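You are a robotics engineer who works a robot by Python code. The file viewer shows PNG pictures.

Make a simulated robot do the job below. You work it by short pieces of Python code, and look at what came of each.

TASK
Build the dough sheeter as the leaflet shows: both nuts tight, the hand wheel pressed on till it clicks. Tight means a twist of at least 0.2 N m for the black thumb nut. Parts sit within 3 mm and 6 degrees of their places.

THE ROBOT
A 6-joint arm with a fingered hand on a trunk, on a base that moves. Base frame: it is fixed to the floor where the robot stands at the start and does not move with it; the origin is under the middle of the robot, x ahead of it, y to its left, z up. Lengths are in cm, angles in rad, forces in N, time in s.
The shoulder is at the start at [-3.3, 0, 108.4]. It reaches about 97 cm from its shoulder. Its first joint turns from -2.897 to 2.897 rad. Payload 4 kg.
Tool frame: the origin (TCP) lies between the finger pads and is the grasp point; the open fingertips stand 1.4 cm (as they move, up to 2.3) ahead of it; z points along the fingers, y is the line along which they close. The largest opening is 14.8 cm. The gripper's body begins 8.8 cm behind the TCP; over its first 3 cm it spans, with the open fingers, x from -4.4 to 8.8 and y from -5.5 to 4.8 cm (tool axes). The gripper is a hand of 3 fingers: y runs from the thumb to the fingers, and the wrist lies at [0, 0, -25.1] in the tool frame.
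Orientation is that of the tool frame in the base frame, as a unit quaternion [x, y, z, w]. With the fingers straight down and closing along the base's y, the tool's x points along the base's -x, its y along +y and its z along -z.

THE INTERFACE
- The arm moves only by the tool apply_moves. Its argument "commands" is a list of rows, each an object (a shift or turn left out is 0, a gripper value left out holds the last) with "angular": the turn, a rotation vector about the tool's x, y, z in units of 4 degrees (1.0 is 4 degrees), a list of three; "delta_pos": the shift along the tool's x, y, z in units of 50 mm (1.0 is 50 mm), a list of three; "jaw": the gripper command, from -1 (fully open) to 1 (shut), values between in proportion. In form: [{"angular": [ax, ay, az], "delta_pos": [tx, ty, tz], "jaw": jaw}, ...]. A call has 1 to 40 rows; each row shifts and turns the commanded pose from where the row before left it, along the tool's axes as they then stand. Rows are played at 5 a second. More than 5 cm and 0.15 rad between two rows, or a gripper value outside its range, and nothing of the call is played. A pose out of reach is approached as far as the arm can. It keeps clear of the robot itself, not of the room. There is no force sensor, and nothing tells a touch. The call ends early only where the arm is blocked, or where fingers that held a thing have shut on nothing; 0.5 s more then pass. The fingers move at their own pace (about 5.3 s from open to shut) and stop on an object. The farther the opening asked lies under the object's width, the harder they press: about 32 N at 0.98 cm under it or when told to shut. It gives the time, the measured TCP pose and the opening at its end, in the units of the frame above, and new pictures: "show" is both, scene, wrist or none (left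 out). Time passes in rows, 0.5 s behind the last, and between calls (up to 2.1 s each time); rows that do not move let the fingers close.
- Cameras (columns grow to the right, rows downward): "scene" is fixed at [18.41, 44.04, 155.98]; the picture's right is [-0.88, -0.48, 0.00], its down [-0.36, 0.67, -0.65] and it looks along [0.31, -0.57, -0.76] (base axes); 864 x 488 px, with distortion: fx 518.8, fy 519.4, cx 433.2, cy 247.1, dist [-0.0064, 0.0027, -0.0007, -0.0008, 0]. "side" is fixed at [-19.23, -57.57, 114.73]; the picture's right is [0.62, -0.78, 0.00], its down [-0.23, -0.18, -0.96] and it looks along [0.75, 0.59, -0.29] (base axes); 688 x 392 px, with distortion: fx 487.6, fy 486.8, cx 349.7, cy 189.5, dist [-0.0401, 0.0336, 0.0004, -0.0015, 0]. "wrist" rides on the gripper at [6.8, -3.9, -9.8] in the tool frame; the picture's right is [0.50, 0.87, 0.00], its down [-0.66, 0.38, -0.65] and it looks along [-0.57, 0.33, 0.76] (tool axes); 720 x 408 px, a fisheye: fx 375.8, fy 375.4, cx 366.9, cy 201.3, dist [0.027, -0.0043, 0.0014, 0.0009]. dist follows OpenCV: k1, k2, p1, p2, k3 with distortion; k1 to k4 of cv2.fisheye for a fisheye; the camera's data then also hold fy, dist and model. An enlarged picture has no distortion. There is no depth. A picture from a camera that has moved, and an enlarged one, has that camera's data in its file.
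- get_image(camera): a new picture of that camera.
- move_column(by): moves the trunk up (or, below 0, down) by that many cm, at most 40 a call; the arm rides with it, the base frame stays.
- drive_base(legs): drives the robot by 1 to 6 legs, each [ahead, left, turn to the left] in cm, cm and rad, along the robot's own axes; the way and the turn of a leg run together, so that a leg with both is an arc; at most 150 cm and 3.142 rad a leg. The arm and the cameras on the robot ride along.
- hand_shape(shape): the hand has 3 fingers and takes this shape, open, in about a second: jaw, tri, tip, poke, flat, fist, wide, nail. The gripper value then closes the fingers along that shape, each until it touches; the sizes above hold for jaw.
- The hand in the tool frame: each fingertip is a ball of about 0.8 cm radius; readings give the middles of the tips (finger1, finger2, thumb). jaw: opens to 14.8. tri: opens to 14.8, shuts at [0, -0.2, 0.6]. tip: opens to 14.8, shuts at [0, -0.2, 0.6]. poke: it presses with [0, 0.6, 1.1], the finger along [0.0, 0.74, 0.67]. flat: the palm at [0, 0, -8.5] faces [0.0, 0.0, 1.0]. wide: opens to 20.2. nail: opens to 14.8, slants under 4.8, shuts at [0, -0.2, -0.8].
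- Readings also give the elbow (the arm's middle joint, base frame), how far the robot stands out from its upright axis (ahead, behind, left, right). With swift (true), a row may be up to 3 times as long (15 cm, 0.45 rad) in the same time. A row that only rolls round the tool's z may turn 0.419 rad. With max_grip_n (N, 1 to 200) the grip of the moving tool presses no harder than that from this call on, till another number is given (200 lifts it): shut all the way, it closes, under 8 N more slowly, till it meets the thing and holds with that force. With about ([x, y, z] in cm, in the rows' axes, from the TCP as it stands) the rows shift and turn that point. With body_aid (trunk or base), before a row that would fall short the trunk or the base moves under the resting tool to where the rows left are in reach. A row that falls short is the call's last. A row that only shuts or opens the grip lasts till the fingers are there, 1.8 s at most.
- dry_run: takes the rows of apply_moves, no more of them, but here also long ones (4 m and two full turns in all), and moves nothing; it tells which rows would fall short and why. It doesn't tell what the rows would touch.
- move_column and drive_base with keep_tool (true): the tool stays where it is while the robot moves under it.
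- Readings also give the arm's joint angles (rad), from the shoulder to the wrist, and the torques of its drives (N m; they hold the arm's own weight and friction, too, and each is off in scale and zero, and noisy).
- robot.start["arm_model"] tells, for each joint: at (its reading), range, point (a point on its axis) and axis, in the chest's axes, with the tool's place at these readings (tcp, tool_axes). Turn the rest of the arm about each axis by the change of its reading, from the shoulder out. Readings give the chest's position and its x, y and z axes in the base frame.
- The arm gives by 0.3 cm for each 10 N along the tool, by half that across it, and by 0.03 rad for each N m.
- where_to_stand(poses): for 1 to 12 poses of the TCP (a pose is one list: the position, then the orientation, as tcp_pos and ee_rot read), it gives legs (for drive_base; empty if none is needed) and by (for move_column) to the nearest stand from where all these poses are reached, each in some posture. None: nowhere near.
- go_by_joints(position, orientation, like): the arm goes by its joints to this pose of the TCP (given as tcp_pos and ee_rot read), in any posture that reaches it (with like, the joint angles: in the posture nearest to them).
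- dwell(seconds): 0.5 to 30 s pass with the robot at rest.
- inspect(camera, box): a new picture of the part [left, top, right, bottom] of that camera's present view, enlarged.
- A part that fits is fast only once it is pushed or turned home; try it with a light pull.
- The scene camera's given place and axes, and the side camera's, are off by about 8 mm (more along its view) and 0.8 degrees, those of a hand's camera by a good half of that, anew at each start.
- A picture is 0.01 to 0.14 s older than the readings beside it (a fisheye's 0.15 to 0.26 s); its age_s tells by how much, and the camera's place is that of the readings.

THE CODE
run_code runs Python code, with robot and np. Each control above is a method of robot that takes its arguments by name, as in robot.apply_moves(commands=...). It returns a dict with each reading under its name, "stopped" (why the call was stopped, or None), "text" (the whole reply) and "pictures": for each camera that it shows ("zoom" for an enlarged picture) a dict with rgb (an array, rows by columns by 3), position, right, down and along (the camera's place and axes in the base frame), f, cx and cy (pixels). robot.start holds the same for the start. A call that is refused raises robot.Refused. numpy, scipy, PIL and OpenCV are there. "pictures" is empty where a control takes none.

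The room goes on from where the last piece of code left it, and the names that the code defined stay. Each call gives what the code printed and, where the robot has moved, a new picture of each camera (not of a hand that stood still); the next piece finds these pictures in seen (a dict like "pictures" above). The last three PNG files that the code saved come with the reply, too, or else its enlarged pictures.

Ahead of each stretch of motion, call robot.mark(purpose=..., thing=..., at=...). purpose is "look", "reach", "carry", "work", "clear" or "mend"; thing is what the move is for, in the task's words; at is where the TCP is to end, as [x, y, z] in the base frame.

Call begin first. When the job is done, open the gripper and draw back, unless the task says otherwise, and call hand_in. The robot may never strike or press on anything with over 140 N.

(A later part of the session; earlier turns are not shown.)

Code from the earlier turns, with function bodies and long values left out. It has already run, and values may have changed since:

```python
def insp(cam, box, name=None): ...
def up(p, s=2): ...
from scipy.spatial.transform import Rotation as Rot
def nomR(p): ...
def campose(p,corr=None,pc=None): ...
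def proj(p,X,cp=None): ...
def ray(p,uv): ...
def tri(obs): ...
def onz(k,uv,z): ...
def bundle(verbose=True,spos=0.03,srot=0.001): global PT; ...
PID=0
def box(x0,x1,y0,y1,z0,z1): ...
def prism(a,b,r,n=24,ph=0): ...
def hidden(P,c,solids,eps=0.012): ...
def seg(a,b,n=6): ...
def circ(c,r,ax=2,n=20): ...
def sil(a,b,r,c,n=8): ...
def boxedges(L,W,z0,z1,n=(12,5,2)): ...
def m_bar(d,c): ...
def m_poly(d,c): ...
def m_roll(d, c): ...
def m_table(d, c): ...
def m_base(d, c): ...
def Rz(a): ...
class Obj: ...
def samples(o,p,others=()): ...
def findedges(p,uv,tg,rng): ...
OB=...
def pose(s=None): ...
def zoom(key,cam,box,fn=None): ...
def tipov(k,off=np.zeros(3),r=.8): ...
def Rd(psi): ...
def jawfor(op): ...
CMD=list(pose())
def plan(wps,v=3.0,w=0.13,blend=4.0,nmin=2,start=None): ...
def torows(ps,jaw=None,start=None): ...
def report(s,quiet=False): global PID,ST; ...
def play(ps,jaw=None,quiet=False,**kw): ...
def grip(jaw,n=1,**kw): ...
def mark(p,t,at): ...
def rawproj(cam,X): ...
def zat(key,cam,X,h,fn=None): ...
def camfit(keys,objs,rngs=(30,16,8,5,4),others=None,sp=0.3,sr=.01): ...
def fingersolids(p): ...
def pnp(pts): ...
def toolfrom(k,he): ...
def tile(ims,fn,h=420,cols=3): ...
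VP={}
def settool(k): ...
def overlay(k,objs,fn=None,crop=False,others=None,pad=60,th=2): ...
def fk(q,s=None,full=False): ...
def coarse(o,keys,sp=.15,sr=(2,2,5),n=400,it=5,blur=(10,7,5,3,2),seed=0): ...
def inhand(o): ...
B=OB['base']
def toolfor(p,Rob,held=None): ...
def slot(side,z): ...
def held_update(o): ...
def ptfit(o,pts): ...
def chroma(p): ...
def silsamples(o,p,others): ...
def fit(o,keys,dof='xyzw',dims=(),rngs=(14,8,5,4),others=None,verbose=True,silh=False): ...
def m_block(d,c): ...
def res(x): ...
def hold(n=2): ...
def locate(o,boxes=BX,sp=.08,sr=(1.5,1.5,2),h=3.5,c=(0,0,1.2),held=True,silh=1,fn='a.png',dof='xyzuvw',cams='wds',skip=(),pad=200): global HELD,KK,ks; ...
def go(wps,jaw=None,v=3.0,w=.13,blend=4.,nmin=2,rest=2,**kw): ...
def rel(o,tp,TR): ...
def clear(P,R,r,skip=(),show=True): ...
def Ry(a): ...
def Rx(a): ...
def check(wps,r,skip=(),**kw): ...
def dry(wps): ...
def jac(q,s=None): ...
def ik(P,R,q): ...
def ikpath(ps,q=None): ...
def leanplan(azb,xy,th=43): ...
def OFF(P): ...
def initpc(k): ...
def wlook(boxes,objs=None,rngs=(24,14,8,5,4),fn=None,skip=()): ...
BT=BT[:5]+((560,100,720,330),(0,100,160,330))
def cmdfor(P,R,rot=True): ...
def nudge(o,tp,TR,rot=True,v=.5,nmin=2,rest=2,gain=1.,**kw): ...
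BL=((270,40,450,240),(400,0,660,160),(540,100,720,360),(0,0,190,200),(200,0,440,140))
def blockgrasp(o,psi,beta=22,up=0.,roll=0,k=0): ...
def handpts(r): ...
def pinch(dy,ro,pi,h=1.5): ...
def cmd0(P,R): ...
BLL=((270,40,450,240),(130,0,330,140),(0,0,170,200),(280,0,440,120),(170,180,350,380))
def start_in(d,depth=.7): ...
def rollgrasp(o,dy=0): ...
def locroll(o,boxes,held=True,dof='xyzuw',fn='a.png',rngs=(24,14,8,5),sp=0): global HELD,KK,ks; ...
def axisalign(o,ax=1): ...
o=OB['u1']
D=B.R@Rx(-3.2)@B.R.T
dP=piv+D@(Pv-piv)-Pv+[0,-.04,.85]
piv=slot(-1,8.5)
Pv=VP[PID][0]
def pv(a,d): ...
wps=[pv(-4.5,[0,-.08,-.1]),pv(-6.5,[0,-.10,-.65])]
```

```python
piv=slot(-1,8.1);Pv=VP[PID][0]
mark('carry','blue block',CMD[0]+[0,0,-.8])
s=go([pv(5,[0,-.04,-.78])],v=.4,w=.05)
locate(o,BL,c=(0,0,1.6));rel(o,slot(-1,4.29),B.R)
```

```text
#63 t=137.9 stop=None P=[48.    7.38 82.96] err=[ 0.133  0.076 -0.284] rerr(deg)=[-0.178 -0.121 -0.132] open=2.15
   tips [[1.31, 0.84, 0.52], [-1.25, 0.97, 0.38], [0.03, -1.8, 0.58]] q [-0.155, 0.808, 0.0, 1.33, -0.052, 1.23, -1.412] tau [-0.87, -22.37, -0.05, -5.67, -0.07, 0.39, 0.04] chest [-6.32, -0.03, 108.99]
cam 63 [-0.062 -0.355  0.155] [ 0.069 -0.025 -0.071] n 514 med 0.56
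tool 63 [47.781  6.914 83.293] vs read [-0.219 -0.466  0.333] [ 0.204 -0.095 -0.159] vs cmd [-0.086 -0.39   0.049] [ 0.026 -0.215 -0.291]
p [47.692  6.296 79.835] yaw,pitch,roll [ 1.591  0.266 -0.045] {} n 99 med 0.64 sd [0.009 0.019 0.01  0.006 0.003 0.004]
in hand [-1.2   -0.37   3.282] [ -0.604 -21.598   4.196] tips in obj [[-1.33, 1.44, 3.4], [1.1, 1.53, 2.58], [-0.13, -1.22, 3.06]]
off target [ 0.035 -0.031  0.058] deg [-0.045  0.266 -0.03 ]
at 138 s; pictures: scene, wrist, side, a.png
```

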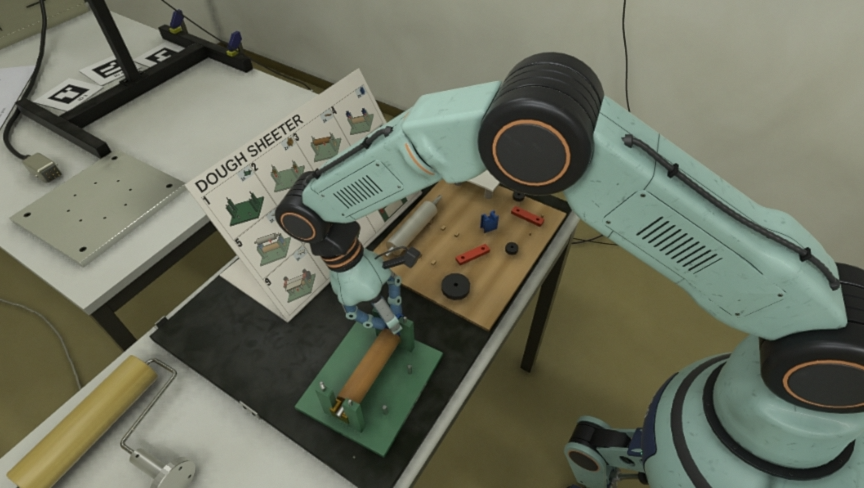

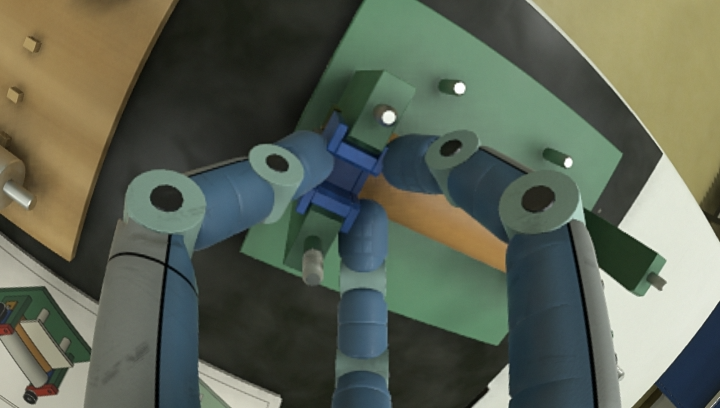

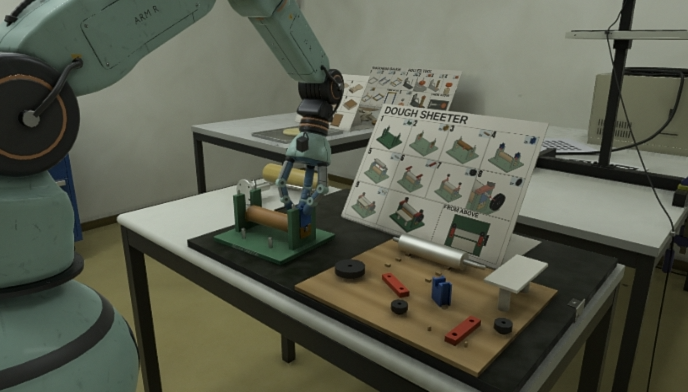

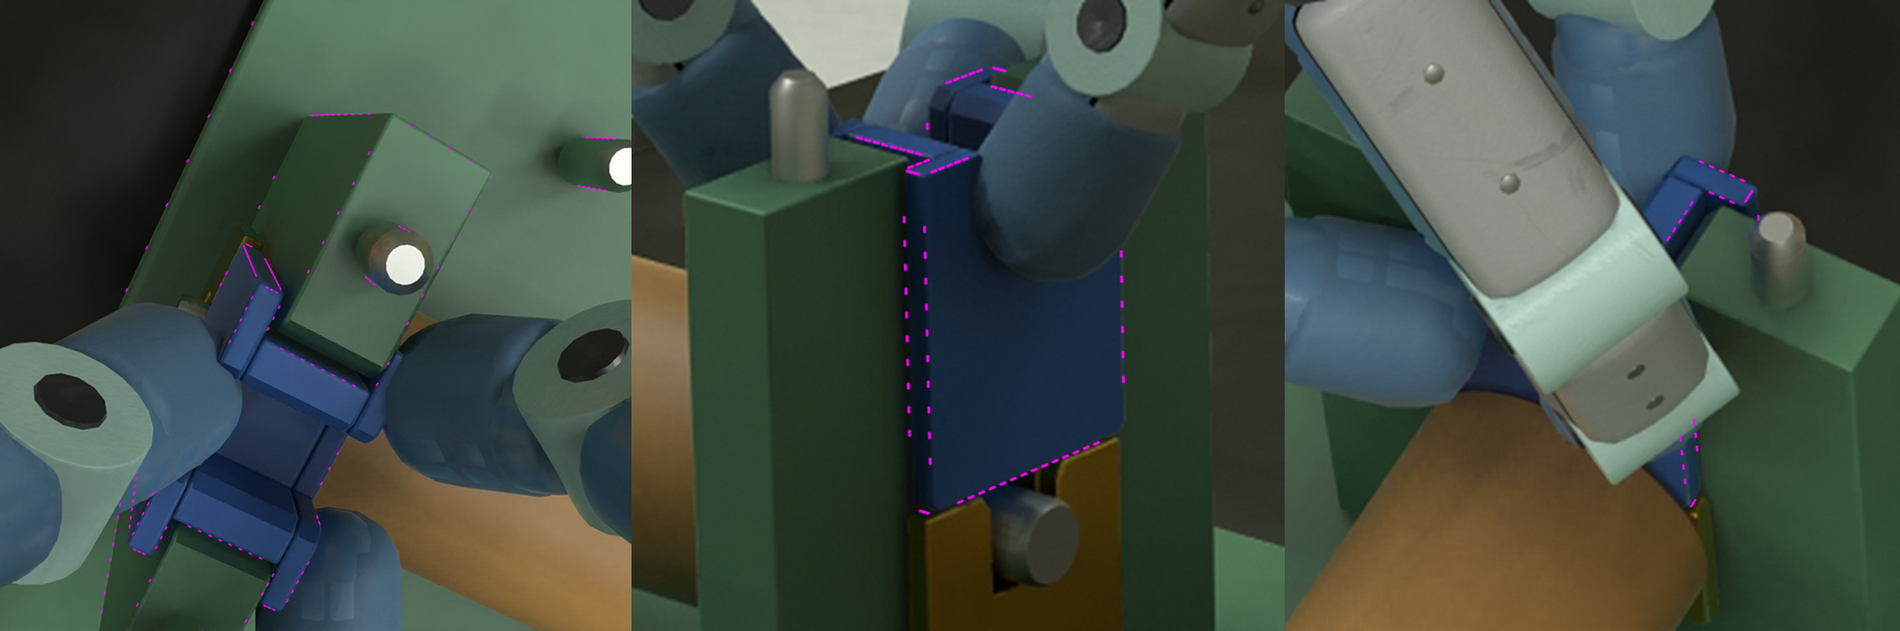

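```python
o.p=slot(-1,4.3)+[0,-.03,0];o.R=B.R.copy()
o=OB['u2']
Pg,Rg=blockgrasp(o,o.eul()[0],22,up=.25);Pc,Rc=cmd0(Pg,Rg)
wps=[(CMD[0]+[0,0,6],None),(CMD[0]+[-.5,-8,6.5],Rz(15)@CMD[1]),(Pc+[0,0,5.5],Rc),(Pc+[0,0,.4],Rc)]
check(wps,2.75,blend=3)
ps=plan(wps,v=2.6,blend=3);print(len(ps));ikpath(ps)
mark('clear','blue block',wps[0][0])
s=play(hold(1),jaw=jawfor(3.9))
mark('reach','second blue block',Pc)
s=play(ps+[ps[-1]]*2)
locate(o,BT,sp=0,held=False,c=(0,0,2),dof='xyw');print(VP[PID][0]-Pg)
```

```text
clearance {'u1': 0.28, 'wood': 1.01, 'base': 0.47, 'zmin': 77.09, 'u2': 0.13}
20
end q [ 0.33  0.79  0.    1.54 -0.44  0.83 -2.52] limit margin 0.46 min|q6| 0.83 max step 0.09 err 0.01
#64 t=139.0 stop=None P=[48.01  7.38 82.97] err=[ 0.143  0.076 -0.274] rerr(deg)=[-0.246 -0.113  0.115] open=3.85
   tips [[2.33, 1.32, 0.58], [-2.31, 1.32, 0.68], [-0.01, -2.74, 0.56]] q [-0.157, 0.808, 0.0, 1.33, -0.052, 1.232, -1.412] tau [-1.14, -22.54, 0.09, -5.97, -0.01, 0.46, 0.0] chest [-6.31, -0.03, 108.99]
#65 t=143.5 stop=None P=[ 44.89 -25.93  79.42] err=[0.049 0.078 0.096] rerr(deg)=[-0.109  0.042  0.117] open=3.8
   tips [[2.33, 1.32, 0.58], [-2.45, 1.42, 0.62], [-0.01, -2.74, 0.56]] q [0.326, 0.782, 0.0, 1.545, -0.44, 0.826, -2.519] tau [1.12, -21.39, 0.23, -5.17, -0.24, 0.17, 0.0] chest [-6.32, -0.03, 108.99]
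cam 65 [-0.548  0.018  0.419] [-0.367 -0.862  0.153] n 326 med 0.62
tool 65 [ 44.512 -26.219  79.694] vs read [-0.378 -0.289  0.274] [-0.373 -0.77  -0.164] vs cmd [-0.329 -0.211  0.37 ] [-0.484 -0.726 -0.047]
p [ 45.084 -26.63   75.143] yaw,pitch,roll [54.645  0.     0.   ] {} n 199 med 1.59 sd [0.005 0.006 0.004]
in hand [-1.715 -0.629  4.228] [  0.382 -22.08    0.805] tips in obj [[-2.36, 2.04, 4.87], [2.05, 2.09, 3.03], [-0.21, -2.04, 4.07]]
[-0.181 -0.11   0.69 ]
at 144 s; pictures: scene, wrist, side, a.png
```

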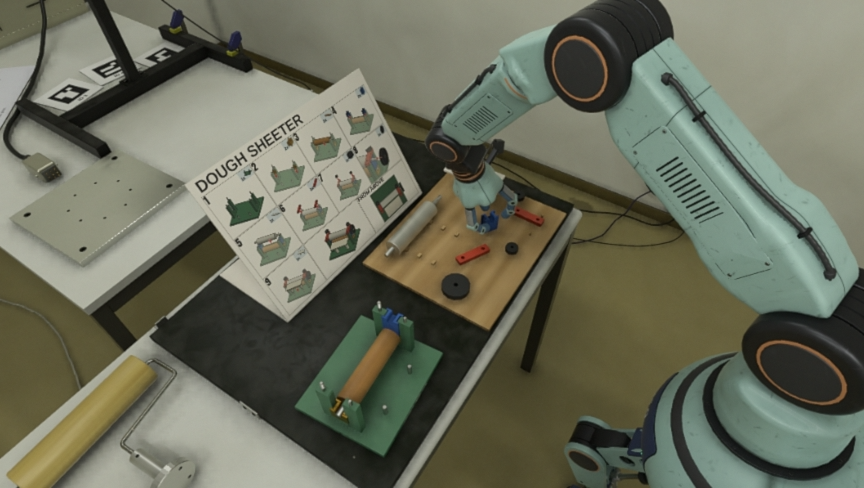

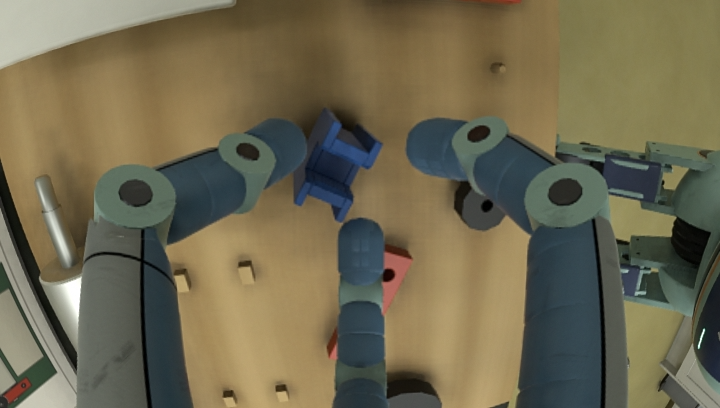

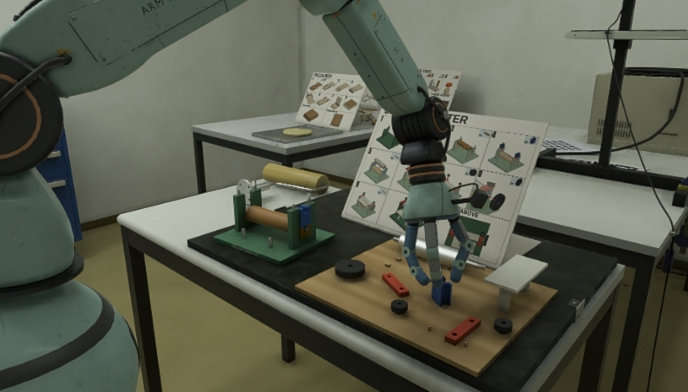

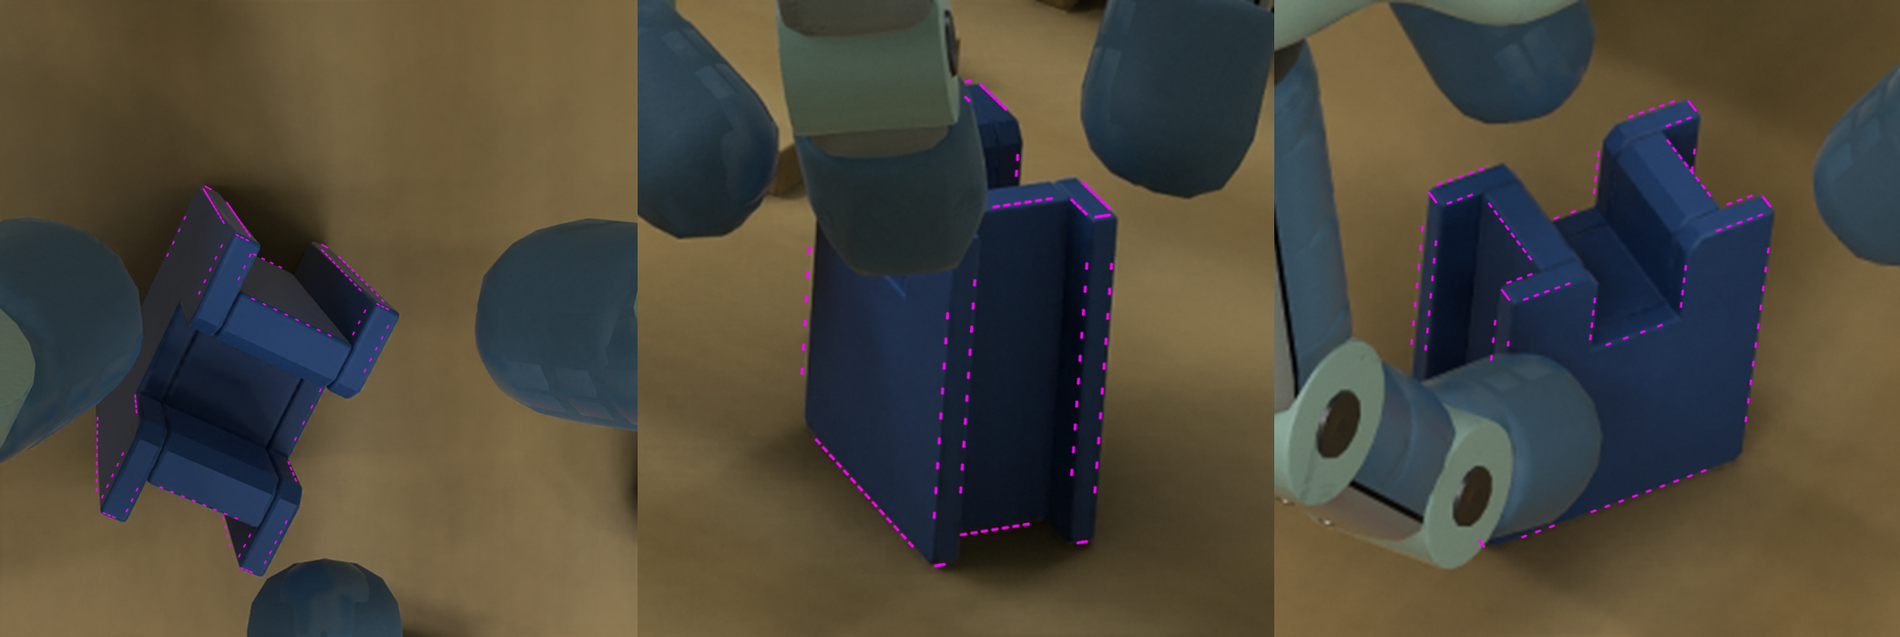

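```python
P=CMD[0]+o.R@[.08,-.02,-1.05]
ps=plan([(P,None)],v=.6);print(len(ps))
s=play(ps+[ps[-1]]*7,jaw=lambda i,n: jawfor(3.9) if i<2 else 1,max_grip_n=5)
mark('carry','second blue block',slot(1,12))
s=go([(P+[0,0,.9],None)],v=.7,rest=2)
o.p=o.p+[0,0,.8]
BT2=((270,60,450,240),(400,130,560,280),(300,220,460,408),(0,150,160,330),(0,0,260,110),(400,0,560,100))
locate(o,BT2,sp=.15,sr=(3,3,4),held=False,c=(0,0,2))
```

```text
4
#66 t=145.8 stop=None P=[ 44.94 -25.92  78.23] err=[ 0.037  0.034 -0.044] rerr(deg)=[-0.258 -0.16   0.166] open=2.31
   tips [[1.41, 0.97, 0.5], [-1.46, 1.05, 0.46], [-0.03, -2.02, 0.67]] q [0.325, 0.806, 0.0, 1.534, -0.447, 0.812, -2.505] tau [0.5, -20.41, -0.04, -4.05, 0.03, 0.32, -0.03] chest [-6.32, -0.03, 108.99]
#67 t=146.9 stop=None P=[ 45.02 -25.85  79.1 ] err=[ 0.117  0.104 -0.074] rerr(deg)=[-0.18   0.132  0.007] open=2.3
   tips [[1.32, 0.92, 0.41], [-1.46, 1.05, 0.46], [-0.03, -2.02, 0.67]] q [0.325, 0.791, 0.0, 1.536, -0.44, 0.826, -2.517] tau [1.26, -22.16, -0.12, -4.79, -0.27, 0.19, 0.02] chest [-6.32, -0.03, 108.99]
cam 67 [-0.232  0.011  0.172] [-0.077  0.016 -0.021] n 293 med 0.58
tool 67 [ 44.806 -26.226  79.219] vs read [-0.214 -0.376  0.119] [ 0.131 -0.029 -0.121] vs cmd [-0.098 -0.272  0.044] [-0.049  0.103 -0.113]
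p [ 44.953 -26.457  75.914] yaw,pitch,roll [52.377  0.684  6.91 ] {} n 167 med 1.02 sd [0.008 0.009 0.008 0.004 0.003 0.004]
in hand [-1.155 -0.253  3.098] [ -1.986 -21.509   7.681] tips in obj [[-1.35, 1.53, 3.25], [1.21, 1.62, 2.16], [-0.1, -1.43, 2.87]]
at 147 s; pictures: scene, wrist, side, a.png
```

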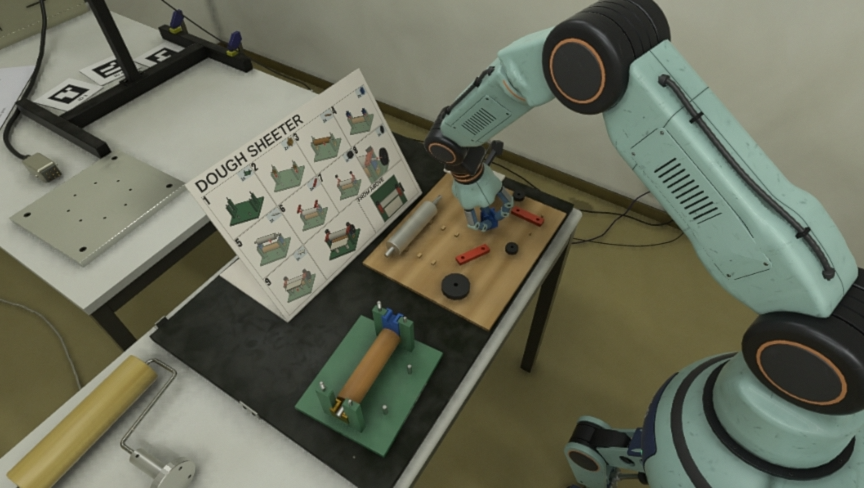

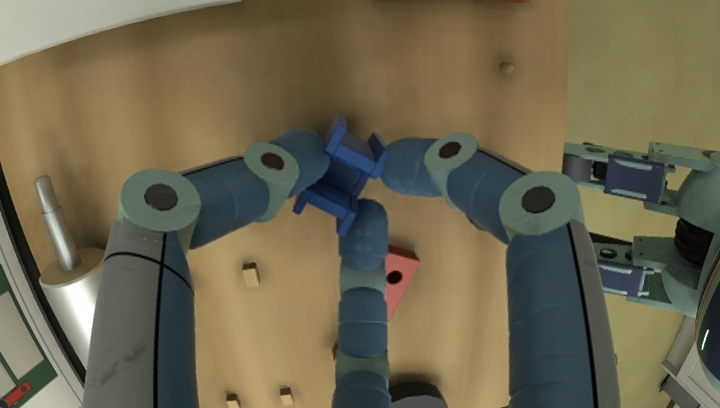

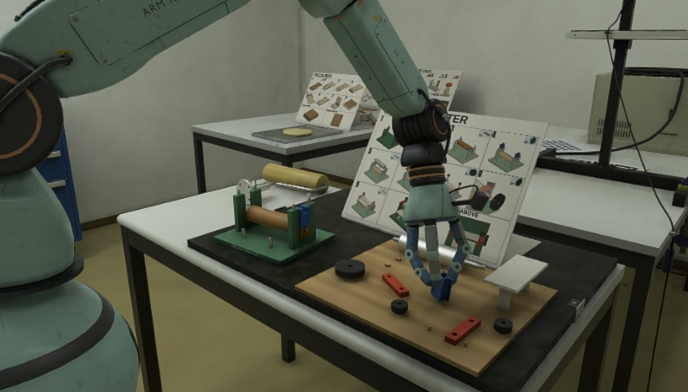

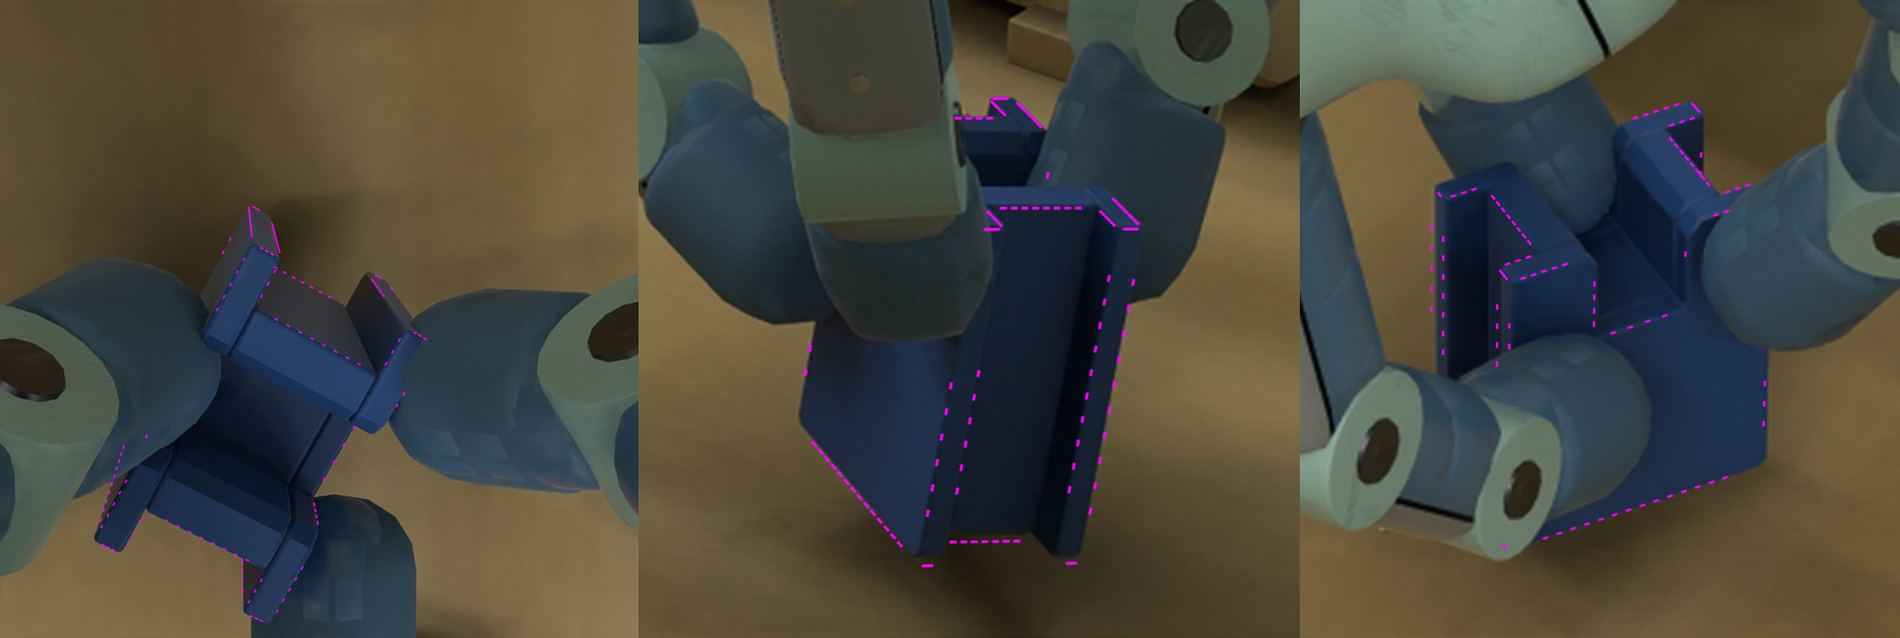

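```python
locate(o,BT2,sp=.1,sr=(3,3,4),held=False,c=(0,0,2))
```

```text
cam 67 [-0.23   0.009  0.171] [-0.063  0.02  -0.025] n 293 med 0.52
tool 67 [ 44.807 -26.226  79.218] vs read [-0.213 -0.376  0.118] [ 0.145 -0.026 -0.125] vs cmd [-0.097 -0.272  0.044] [-0.035  0.107 -0.117]
p [ 44.952 -26.455  75.914] yaw,pitch,roll [52.403  0.676  6.968] {} n 167 med 0.99 sd [0.009 0.008 0.008 0.004 0.004 0.004]
in hand [-1.155 -0.252  3.098] [ -1.954 -21.508   7.715] tips in obj [[-1.35, 1.54, 3.25], [1.21, 1.62, 2.16], [-0.1, -1.43, 2.87]]
at 147 s; pictures: a.png
```

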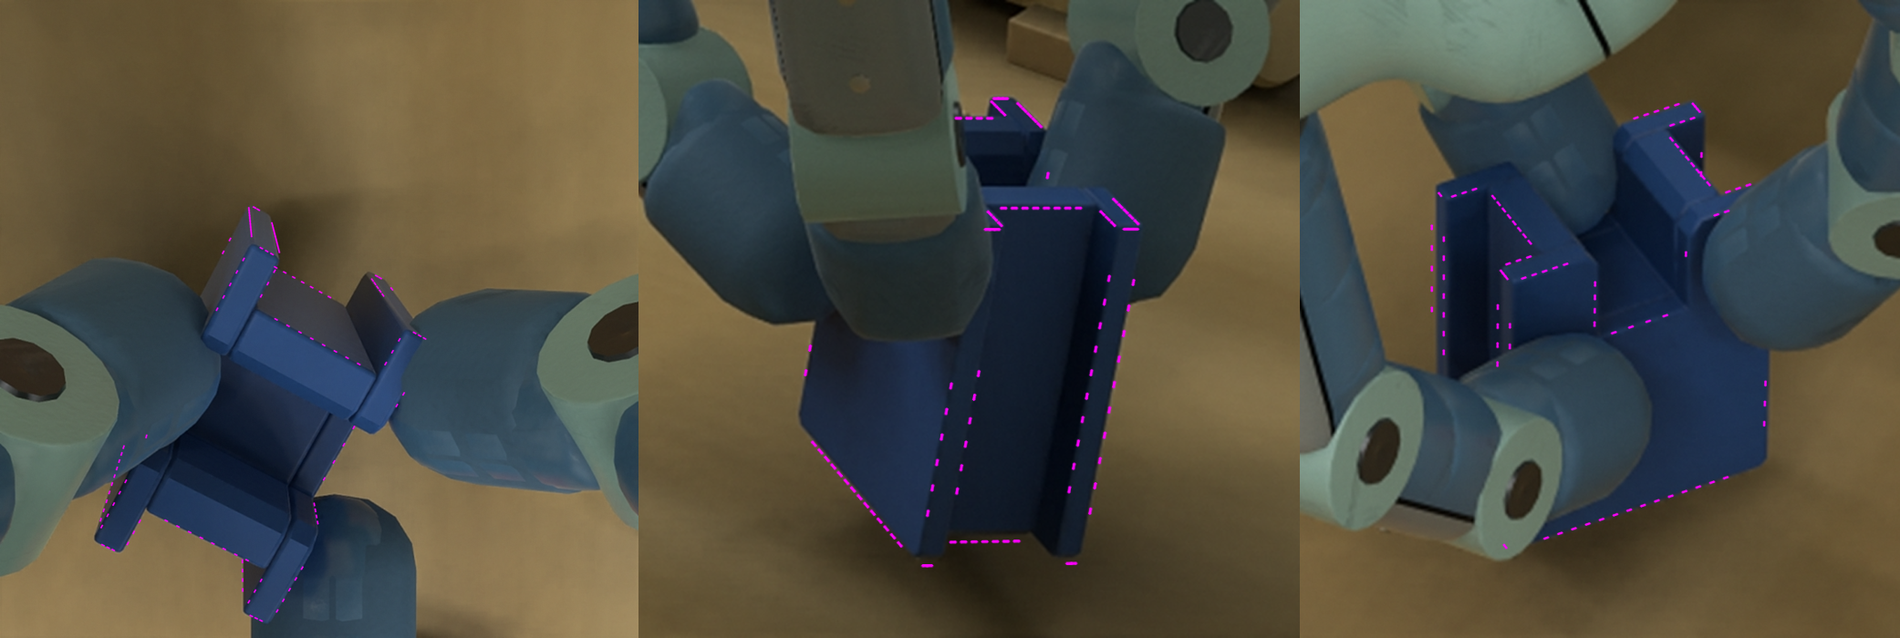

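```python
s=robot.dwell(seconds=1.0);report(s)
locate(o,BT2,sp=.1,sr=(3,3,4),held=True,c=(0,0,2))
```

```text
#68 t=147.9 stop=None P=[ 45.02 -25.86  79.09] err=[ 0.117  0.094 -0.084] rerr(deg)=[-0.18   0.132  0.007] open=2.3
   tips [[1.32, 0.92, 0.41], [-1.46, 1.05, 0.46], [-0.03, -2.02, 0.67]] q [0.325, 0.791, 0.0, 1.536, -0.44, 0.826, -2.517] tau [0.88, -21.93, 0.33, -5.11, -0.22, 0.26, 0.0] chest [-6.31, -0.03, 108.99]
cam 68 [-0.295  0.019  0.212] [-0.079  0.002 -0.022] n 290 med 0.54
tool 68 [ 44.758 -26.229  79.257] vs read [-0.262 -0.369  0.167] [ 0.125 -0.053 -0.132] vs cmd [-0.145 -0.275  0.083] [-0.055  0.079 -0.125]
p [ 44.911 -26.464  75.96 ] yaw,pitch,roll [52.321  0.658  6.884] {} n 166 med 0.88 sd [0.008 0.009 0.007 0.004 0.003 0.003]
in hand [-1.152 -0.259  3.091] [ -2.034 -21.525   7.696] tips in obj [[-1.35, 1.54, 3.24], [1.21, 1.62, 2.15], [-0.1, -1.43, 2.86]]
at 148 s; pictures: scene, wrist, side, a.png
```

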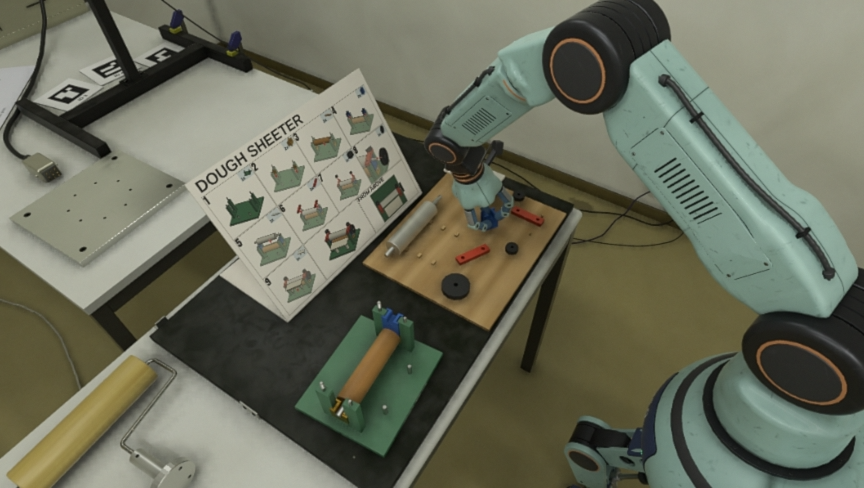

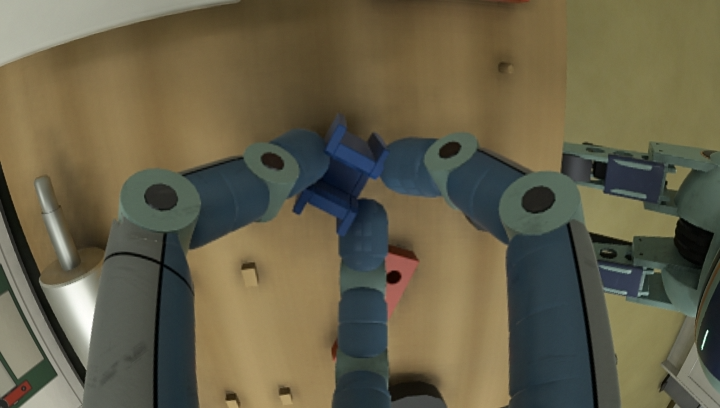

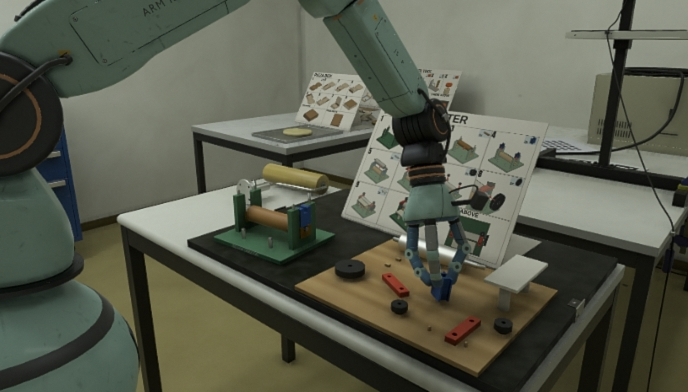

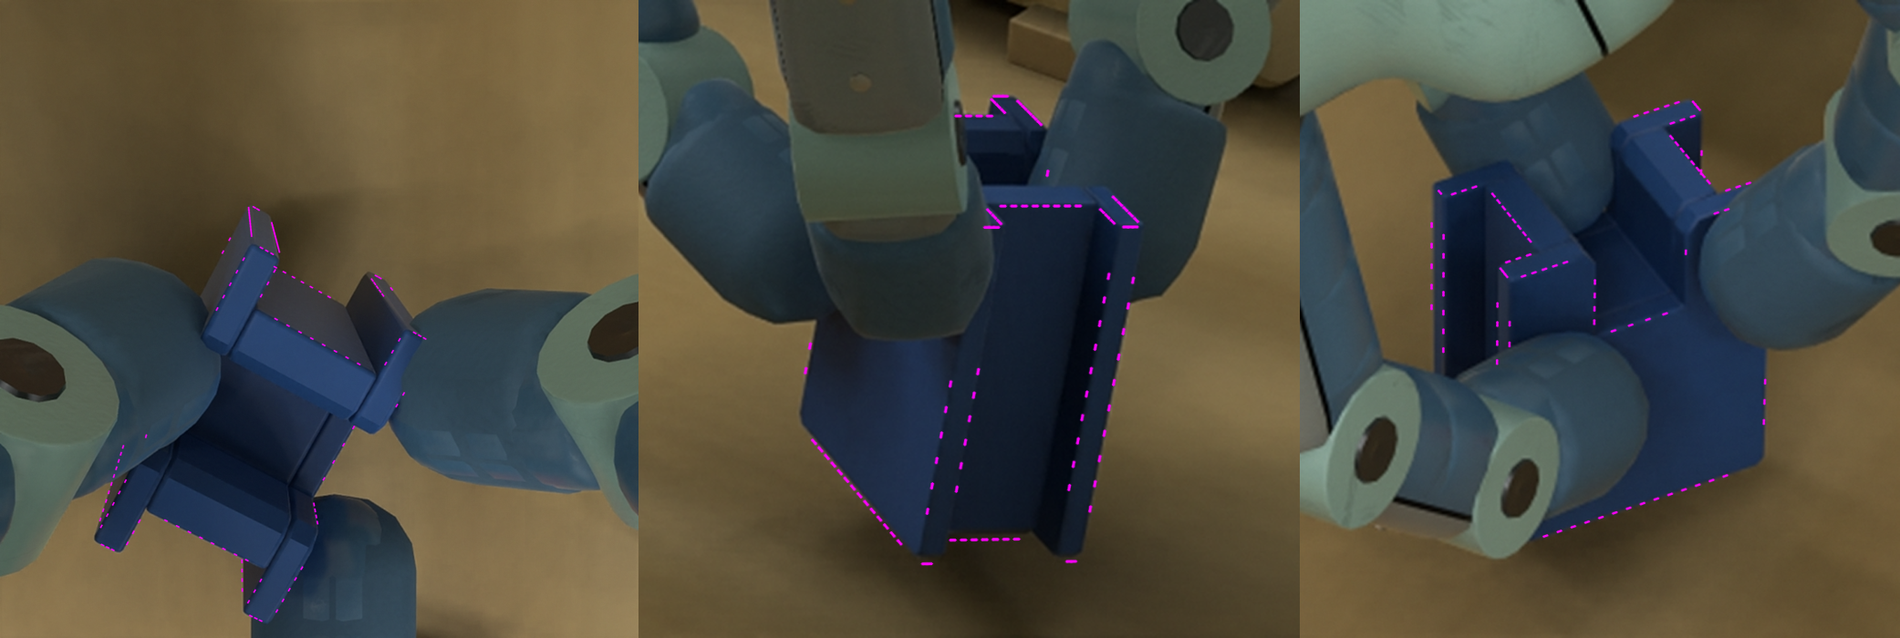

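```python
Pf,Rf=toolfor(slot(1,4.29),B.R);print(clear(Pf,Rf,1.8,skip=['u2']))
Pt,Rt=toolfor(slot(1,8.259+.75),B.R);Pc,Rc=cmd0(Pt,Rt)
wps=[(CMD[0]+[0,2,5],None),(np.array([Pc[0]-.5,2,Pc[2]+3]),Rc),(Pc+[0,0,2.6],Rc),(Pc,Rc)]
ps=plan(wps,v=2.2,blend=3);print(len(ps));ikpath(ps)
mark('carry','second blue block',Pf)
s=play(ps+[ps[-1]]*2)
locate(o,BLL,c=(0,0,1.6));rel(o,slot(1,8.259),B.R)
```

```text
{'y2': 1.25, 'wood': 1.02, 'base': 0.04, 'zmin': 80.95}
28
end q [-0.43  0.87  0.    1.08 -0.04  1.44 -1.16] limit margin 0.48 min|q6| 0.83 max step 0.09 err 0.01
#69 t=154.0 stop=None P=[47.43 23.47 87.46] err=[ 0.023  0.169 -0.197] rerr(deg)=[-0.041  0.058  0.006] open=2.21
   tips [[1.33, 0.94, 0.55], [-1.36, 0.9, 0.5], [-0.03, -2.02, 0.67]] q [-0.429, 0.871, 0.0, 1.08, -0.038, 1.438, -1.162] tau [-1.91, -24.05, 0.38, -6.18, 0.07, 0.36, 0.0] chest [-6.32, -0.03, 108.99]
cam 69 [-0.151 -0.409  0.164] [ 0.086 -0.043 -0.074] n 649 med 1.01
tool 69 [47.285 22.851 87.589] vs read [-0.145 -0.619  0.129] [ 0.248 -0.069 -0.128] vs cmd [-0.122 -0.45  -0.068] [ 0.208 -0.011 -0.122]
p [47.314 22.156 84.337] yaw,pitch,roll [ 1.757 -1.113 -0.574] {} n 168 med 1.21 sd [0.01  0.014 0.01  0.005 0.003 0.003]
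in hand [-1.214 -0.302  3.082] [ -2.097 -22.627   7.07 ] tips in obj [[-1.41, 1.55, 3.17], [1.09, 1.49, 2.18], [-0.11, -1.42, 2.85]]
off target [ 0.106 -0.07   0.592] deg [-0.572 -1.114  0.131]
at 154 s; pictures: scene, wrist, side, a.png
```

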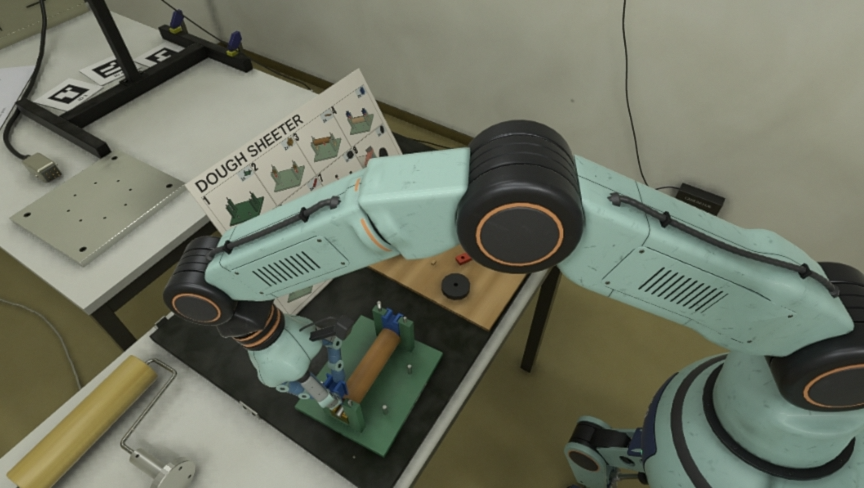

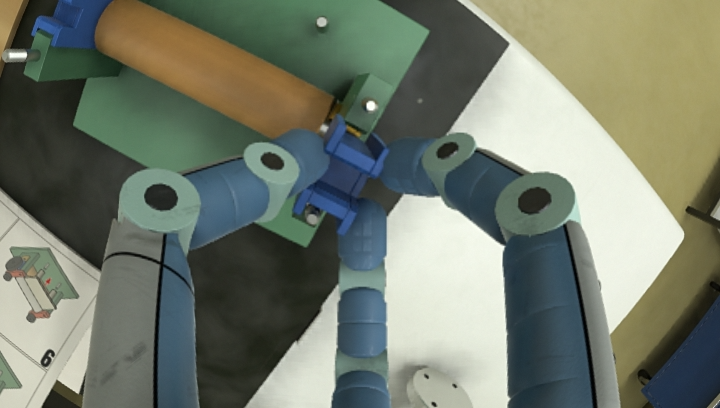

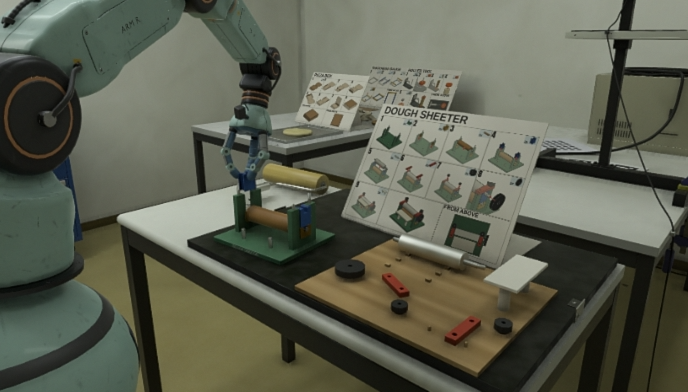

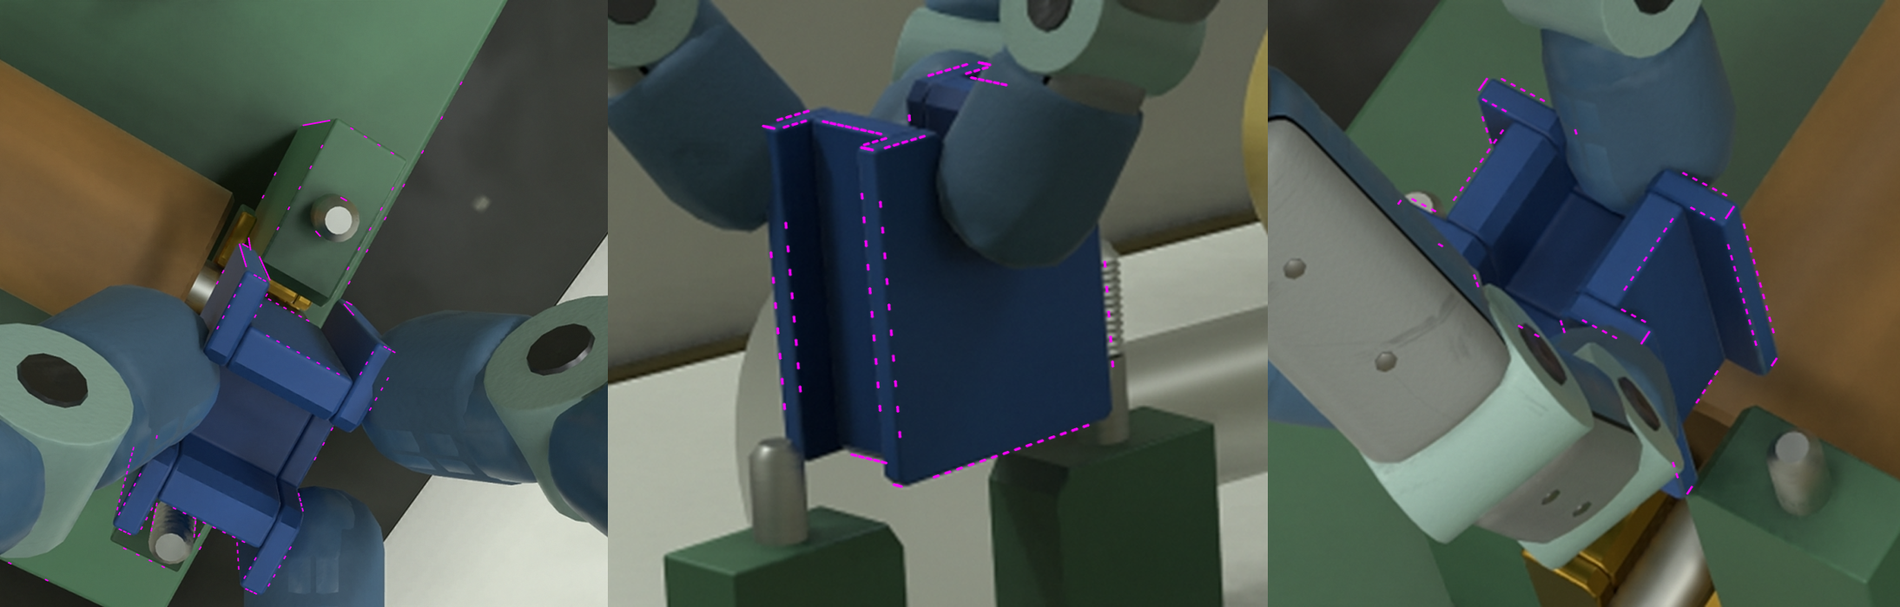

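```python
def wp_for(o,tp,TR,gxy=.7,gr=.8):
    Pv,Rv=VP[PID];D=Rot.from_rotvec(Rot.from_matrix(TR@o.R.T).as_rotvec()*gr).as_matrix()
    P=o.p+(np.array(tp)-o.p)*[gxy,gxy,1]+D@(Pv-o.p);return (CMD[0]+P-Pv,D@CMD[1])
s=go([wp_for(o,slot(1,8.259+.25),B.R),wp_for(o,slot(1,8.259-.3),B.R)],v=.35,blend=.1)
locate(o,BLL,c=(0,0,1.6));rel(o,slot(1,8.259),B.R)
```

```text
#70 t=155.7 stop=None P=[47.53 23.38 86.57] err=[ 0.146  0.057 -0.201] rerr(deg)=[-0.111 -0.241  0.235] open=2.21
   tips [[1.33, 0.94, 0.55], [-1.36, 0.9, 0.5], [-0.03, -2.02, 0.67]] q [-0.424, 0.894, 0.0, 1.065, -0.033, 1.443, -1.171] tau [-1.83, -23.87, 0.05, -6.28, 0.05, 0.5, -0.01] chest [-6.31, -0.03, 108.99]
cam 70 [-0.154 -0.261 -0.039] [ 0.128 -0.144 -0.062] n 556 med 0.99
tool 70 [47.338 22.835 86.771] vs read [-0.192 -0.545  0.201] [ 0.105 -0.077 -0.253] vs cmd [-0.047 -0.488 -0.   ] [-0.006 -0.318 -0.018]
p [47.34  22.196 83.525] yaw,pitch,roll [ 1.822 -0.63   0.413] {} n 163 med 0.89 sd [0.009 0.018 0.008 0.005 0.003 0.003]
in hand [-1.218 -0.26   3.065] [ -2.041 -22.74    7.798] tips in obj [[-1.42, 1.55, 3.14], [1.08, 1.47, 2.15], [-0.11, -1.43, 2.86]]
off target [ 0.133 -0.03  -0.22 ] deg [ 0.414 -0.629  0.203]
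at 156 s; pictures: scene, wrist, side, a.png
```

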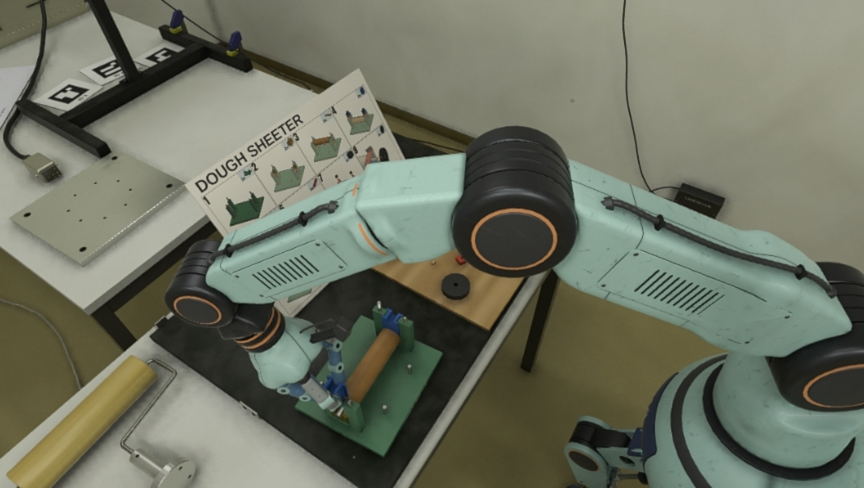

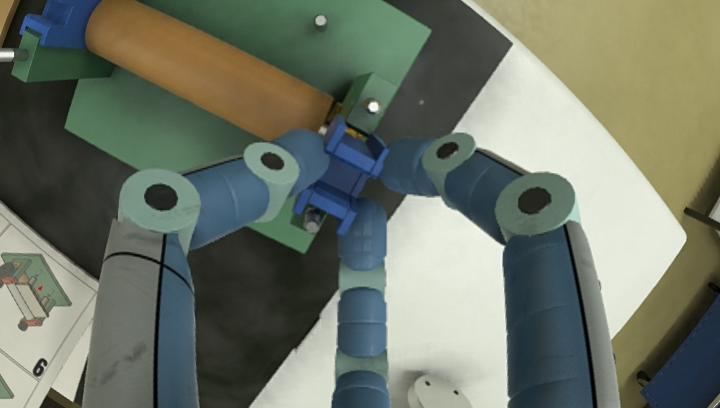

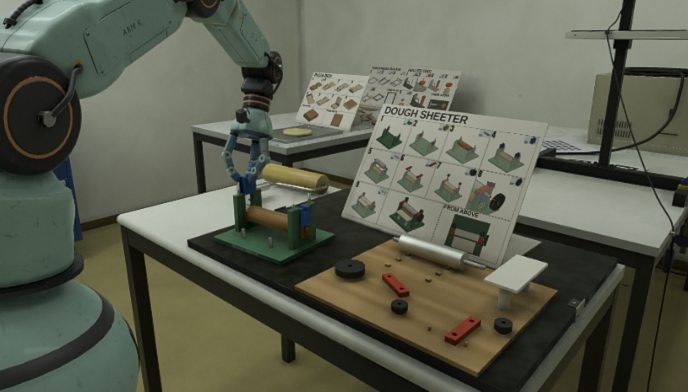

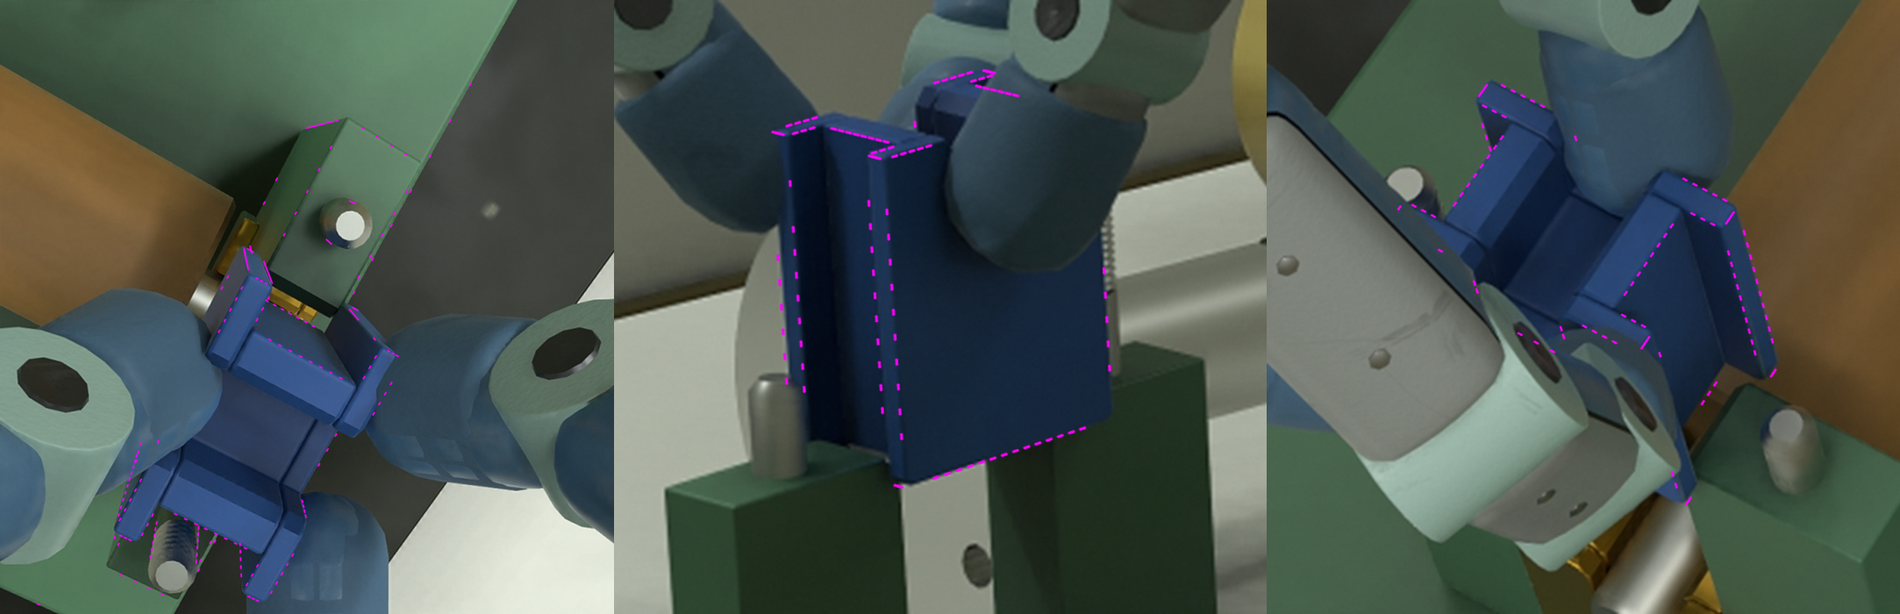

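```python
s=go([wp_for(o,slot(1,8.259-.4),B.R,gxy=.85),wp_for(o,slot(1,4.33),B.R,gxy=.85)],v=.6,blend=.1)
locate(o,BLL,c=(0,0,1.6));rel(o,slot(1,4.29),B.R)
```

```text
#71 t=158.0 stop=None P=[47.26 23.33 82.89] err=[-0.041 -0.035 -0.168] rerr(deg)=[ 0.017 -0.295 -0.054] open=2.25
   tips [[1.33, 0.94, 0.55], [-1.32, 0.83, 0.49], [-0.03, -2.02, 0.67]] q [-0.421, 0.951, 0.0, 1.063, -0.03, 1.395, -1.166] tau [-0.51, -22.96, 0.23, -4.77, -0.41, 0.85, -0.02] chest [-6.31, -0.01, 109.0]
cam 71 [-0.127 -0.283  0.203] [ 0.041  0.07  -0.157] n 397 med 1.03
tool 71 [47.183 22.82  83.137] vs read [-0.077 -0.51   0.247] [ 0.113  0.114 -0.278] vs cmd [-0.117 -0.545  0.079] [ 0.129 -0.181 -0.333]
p [47.161 22.186 79.923] yaw,pitch,roll [ 1.687 -0.028  0.255] {} n 119 med 0.99 sd [0.017 0.013 0.011 0.004 0.005 0.004]
in hand [-1.222 -0.248  3.03 ] [ -1.678 -22.82    7.689] tips in obj [[-1.42, 1.54, 3.11], [1.05, 1.38, 2.15], [-0.14, -1.44, 2.84]]
off target [-0.046 -0.036  0.146] deg [ 0.255 -0.028  0.066]
at 158 s; pictures: scene, wrist, side, a.png
```

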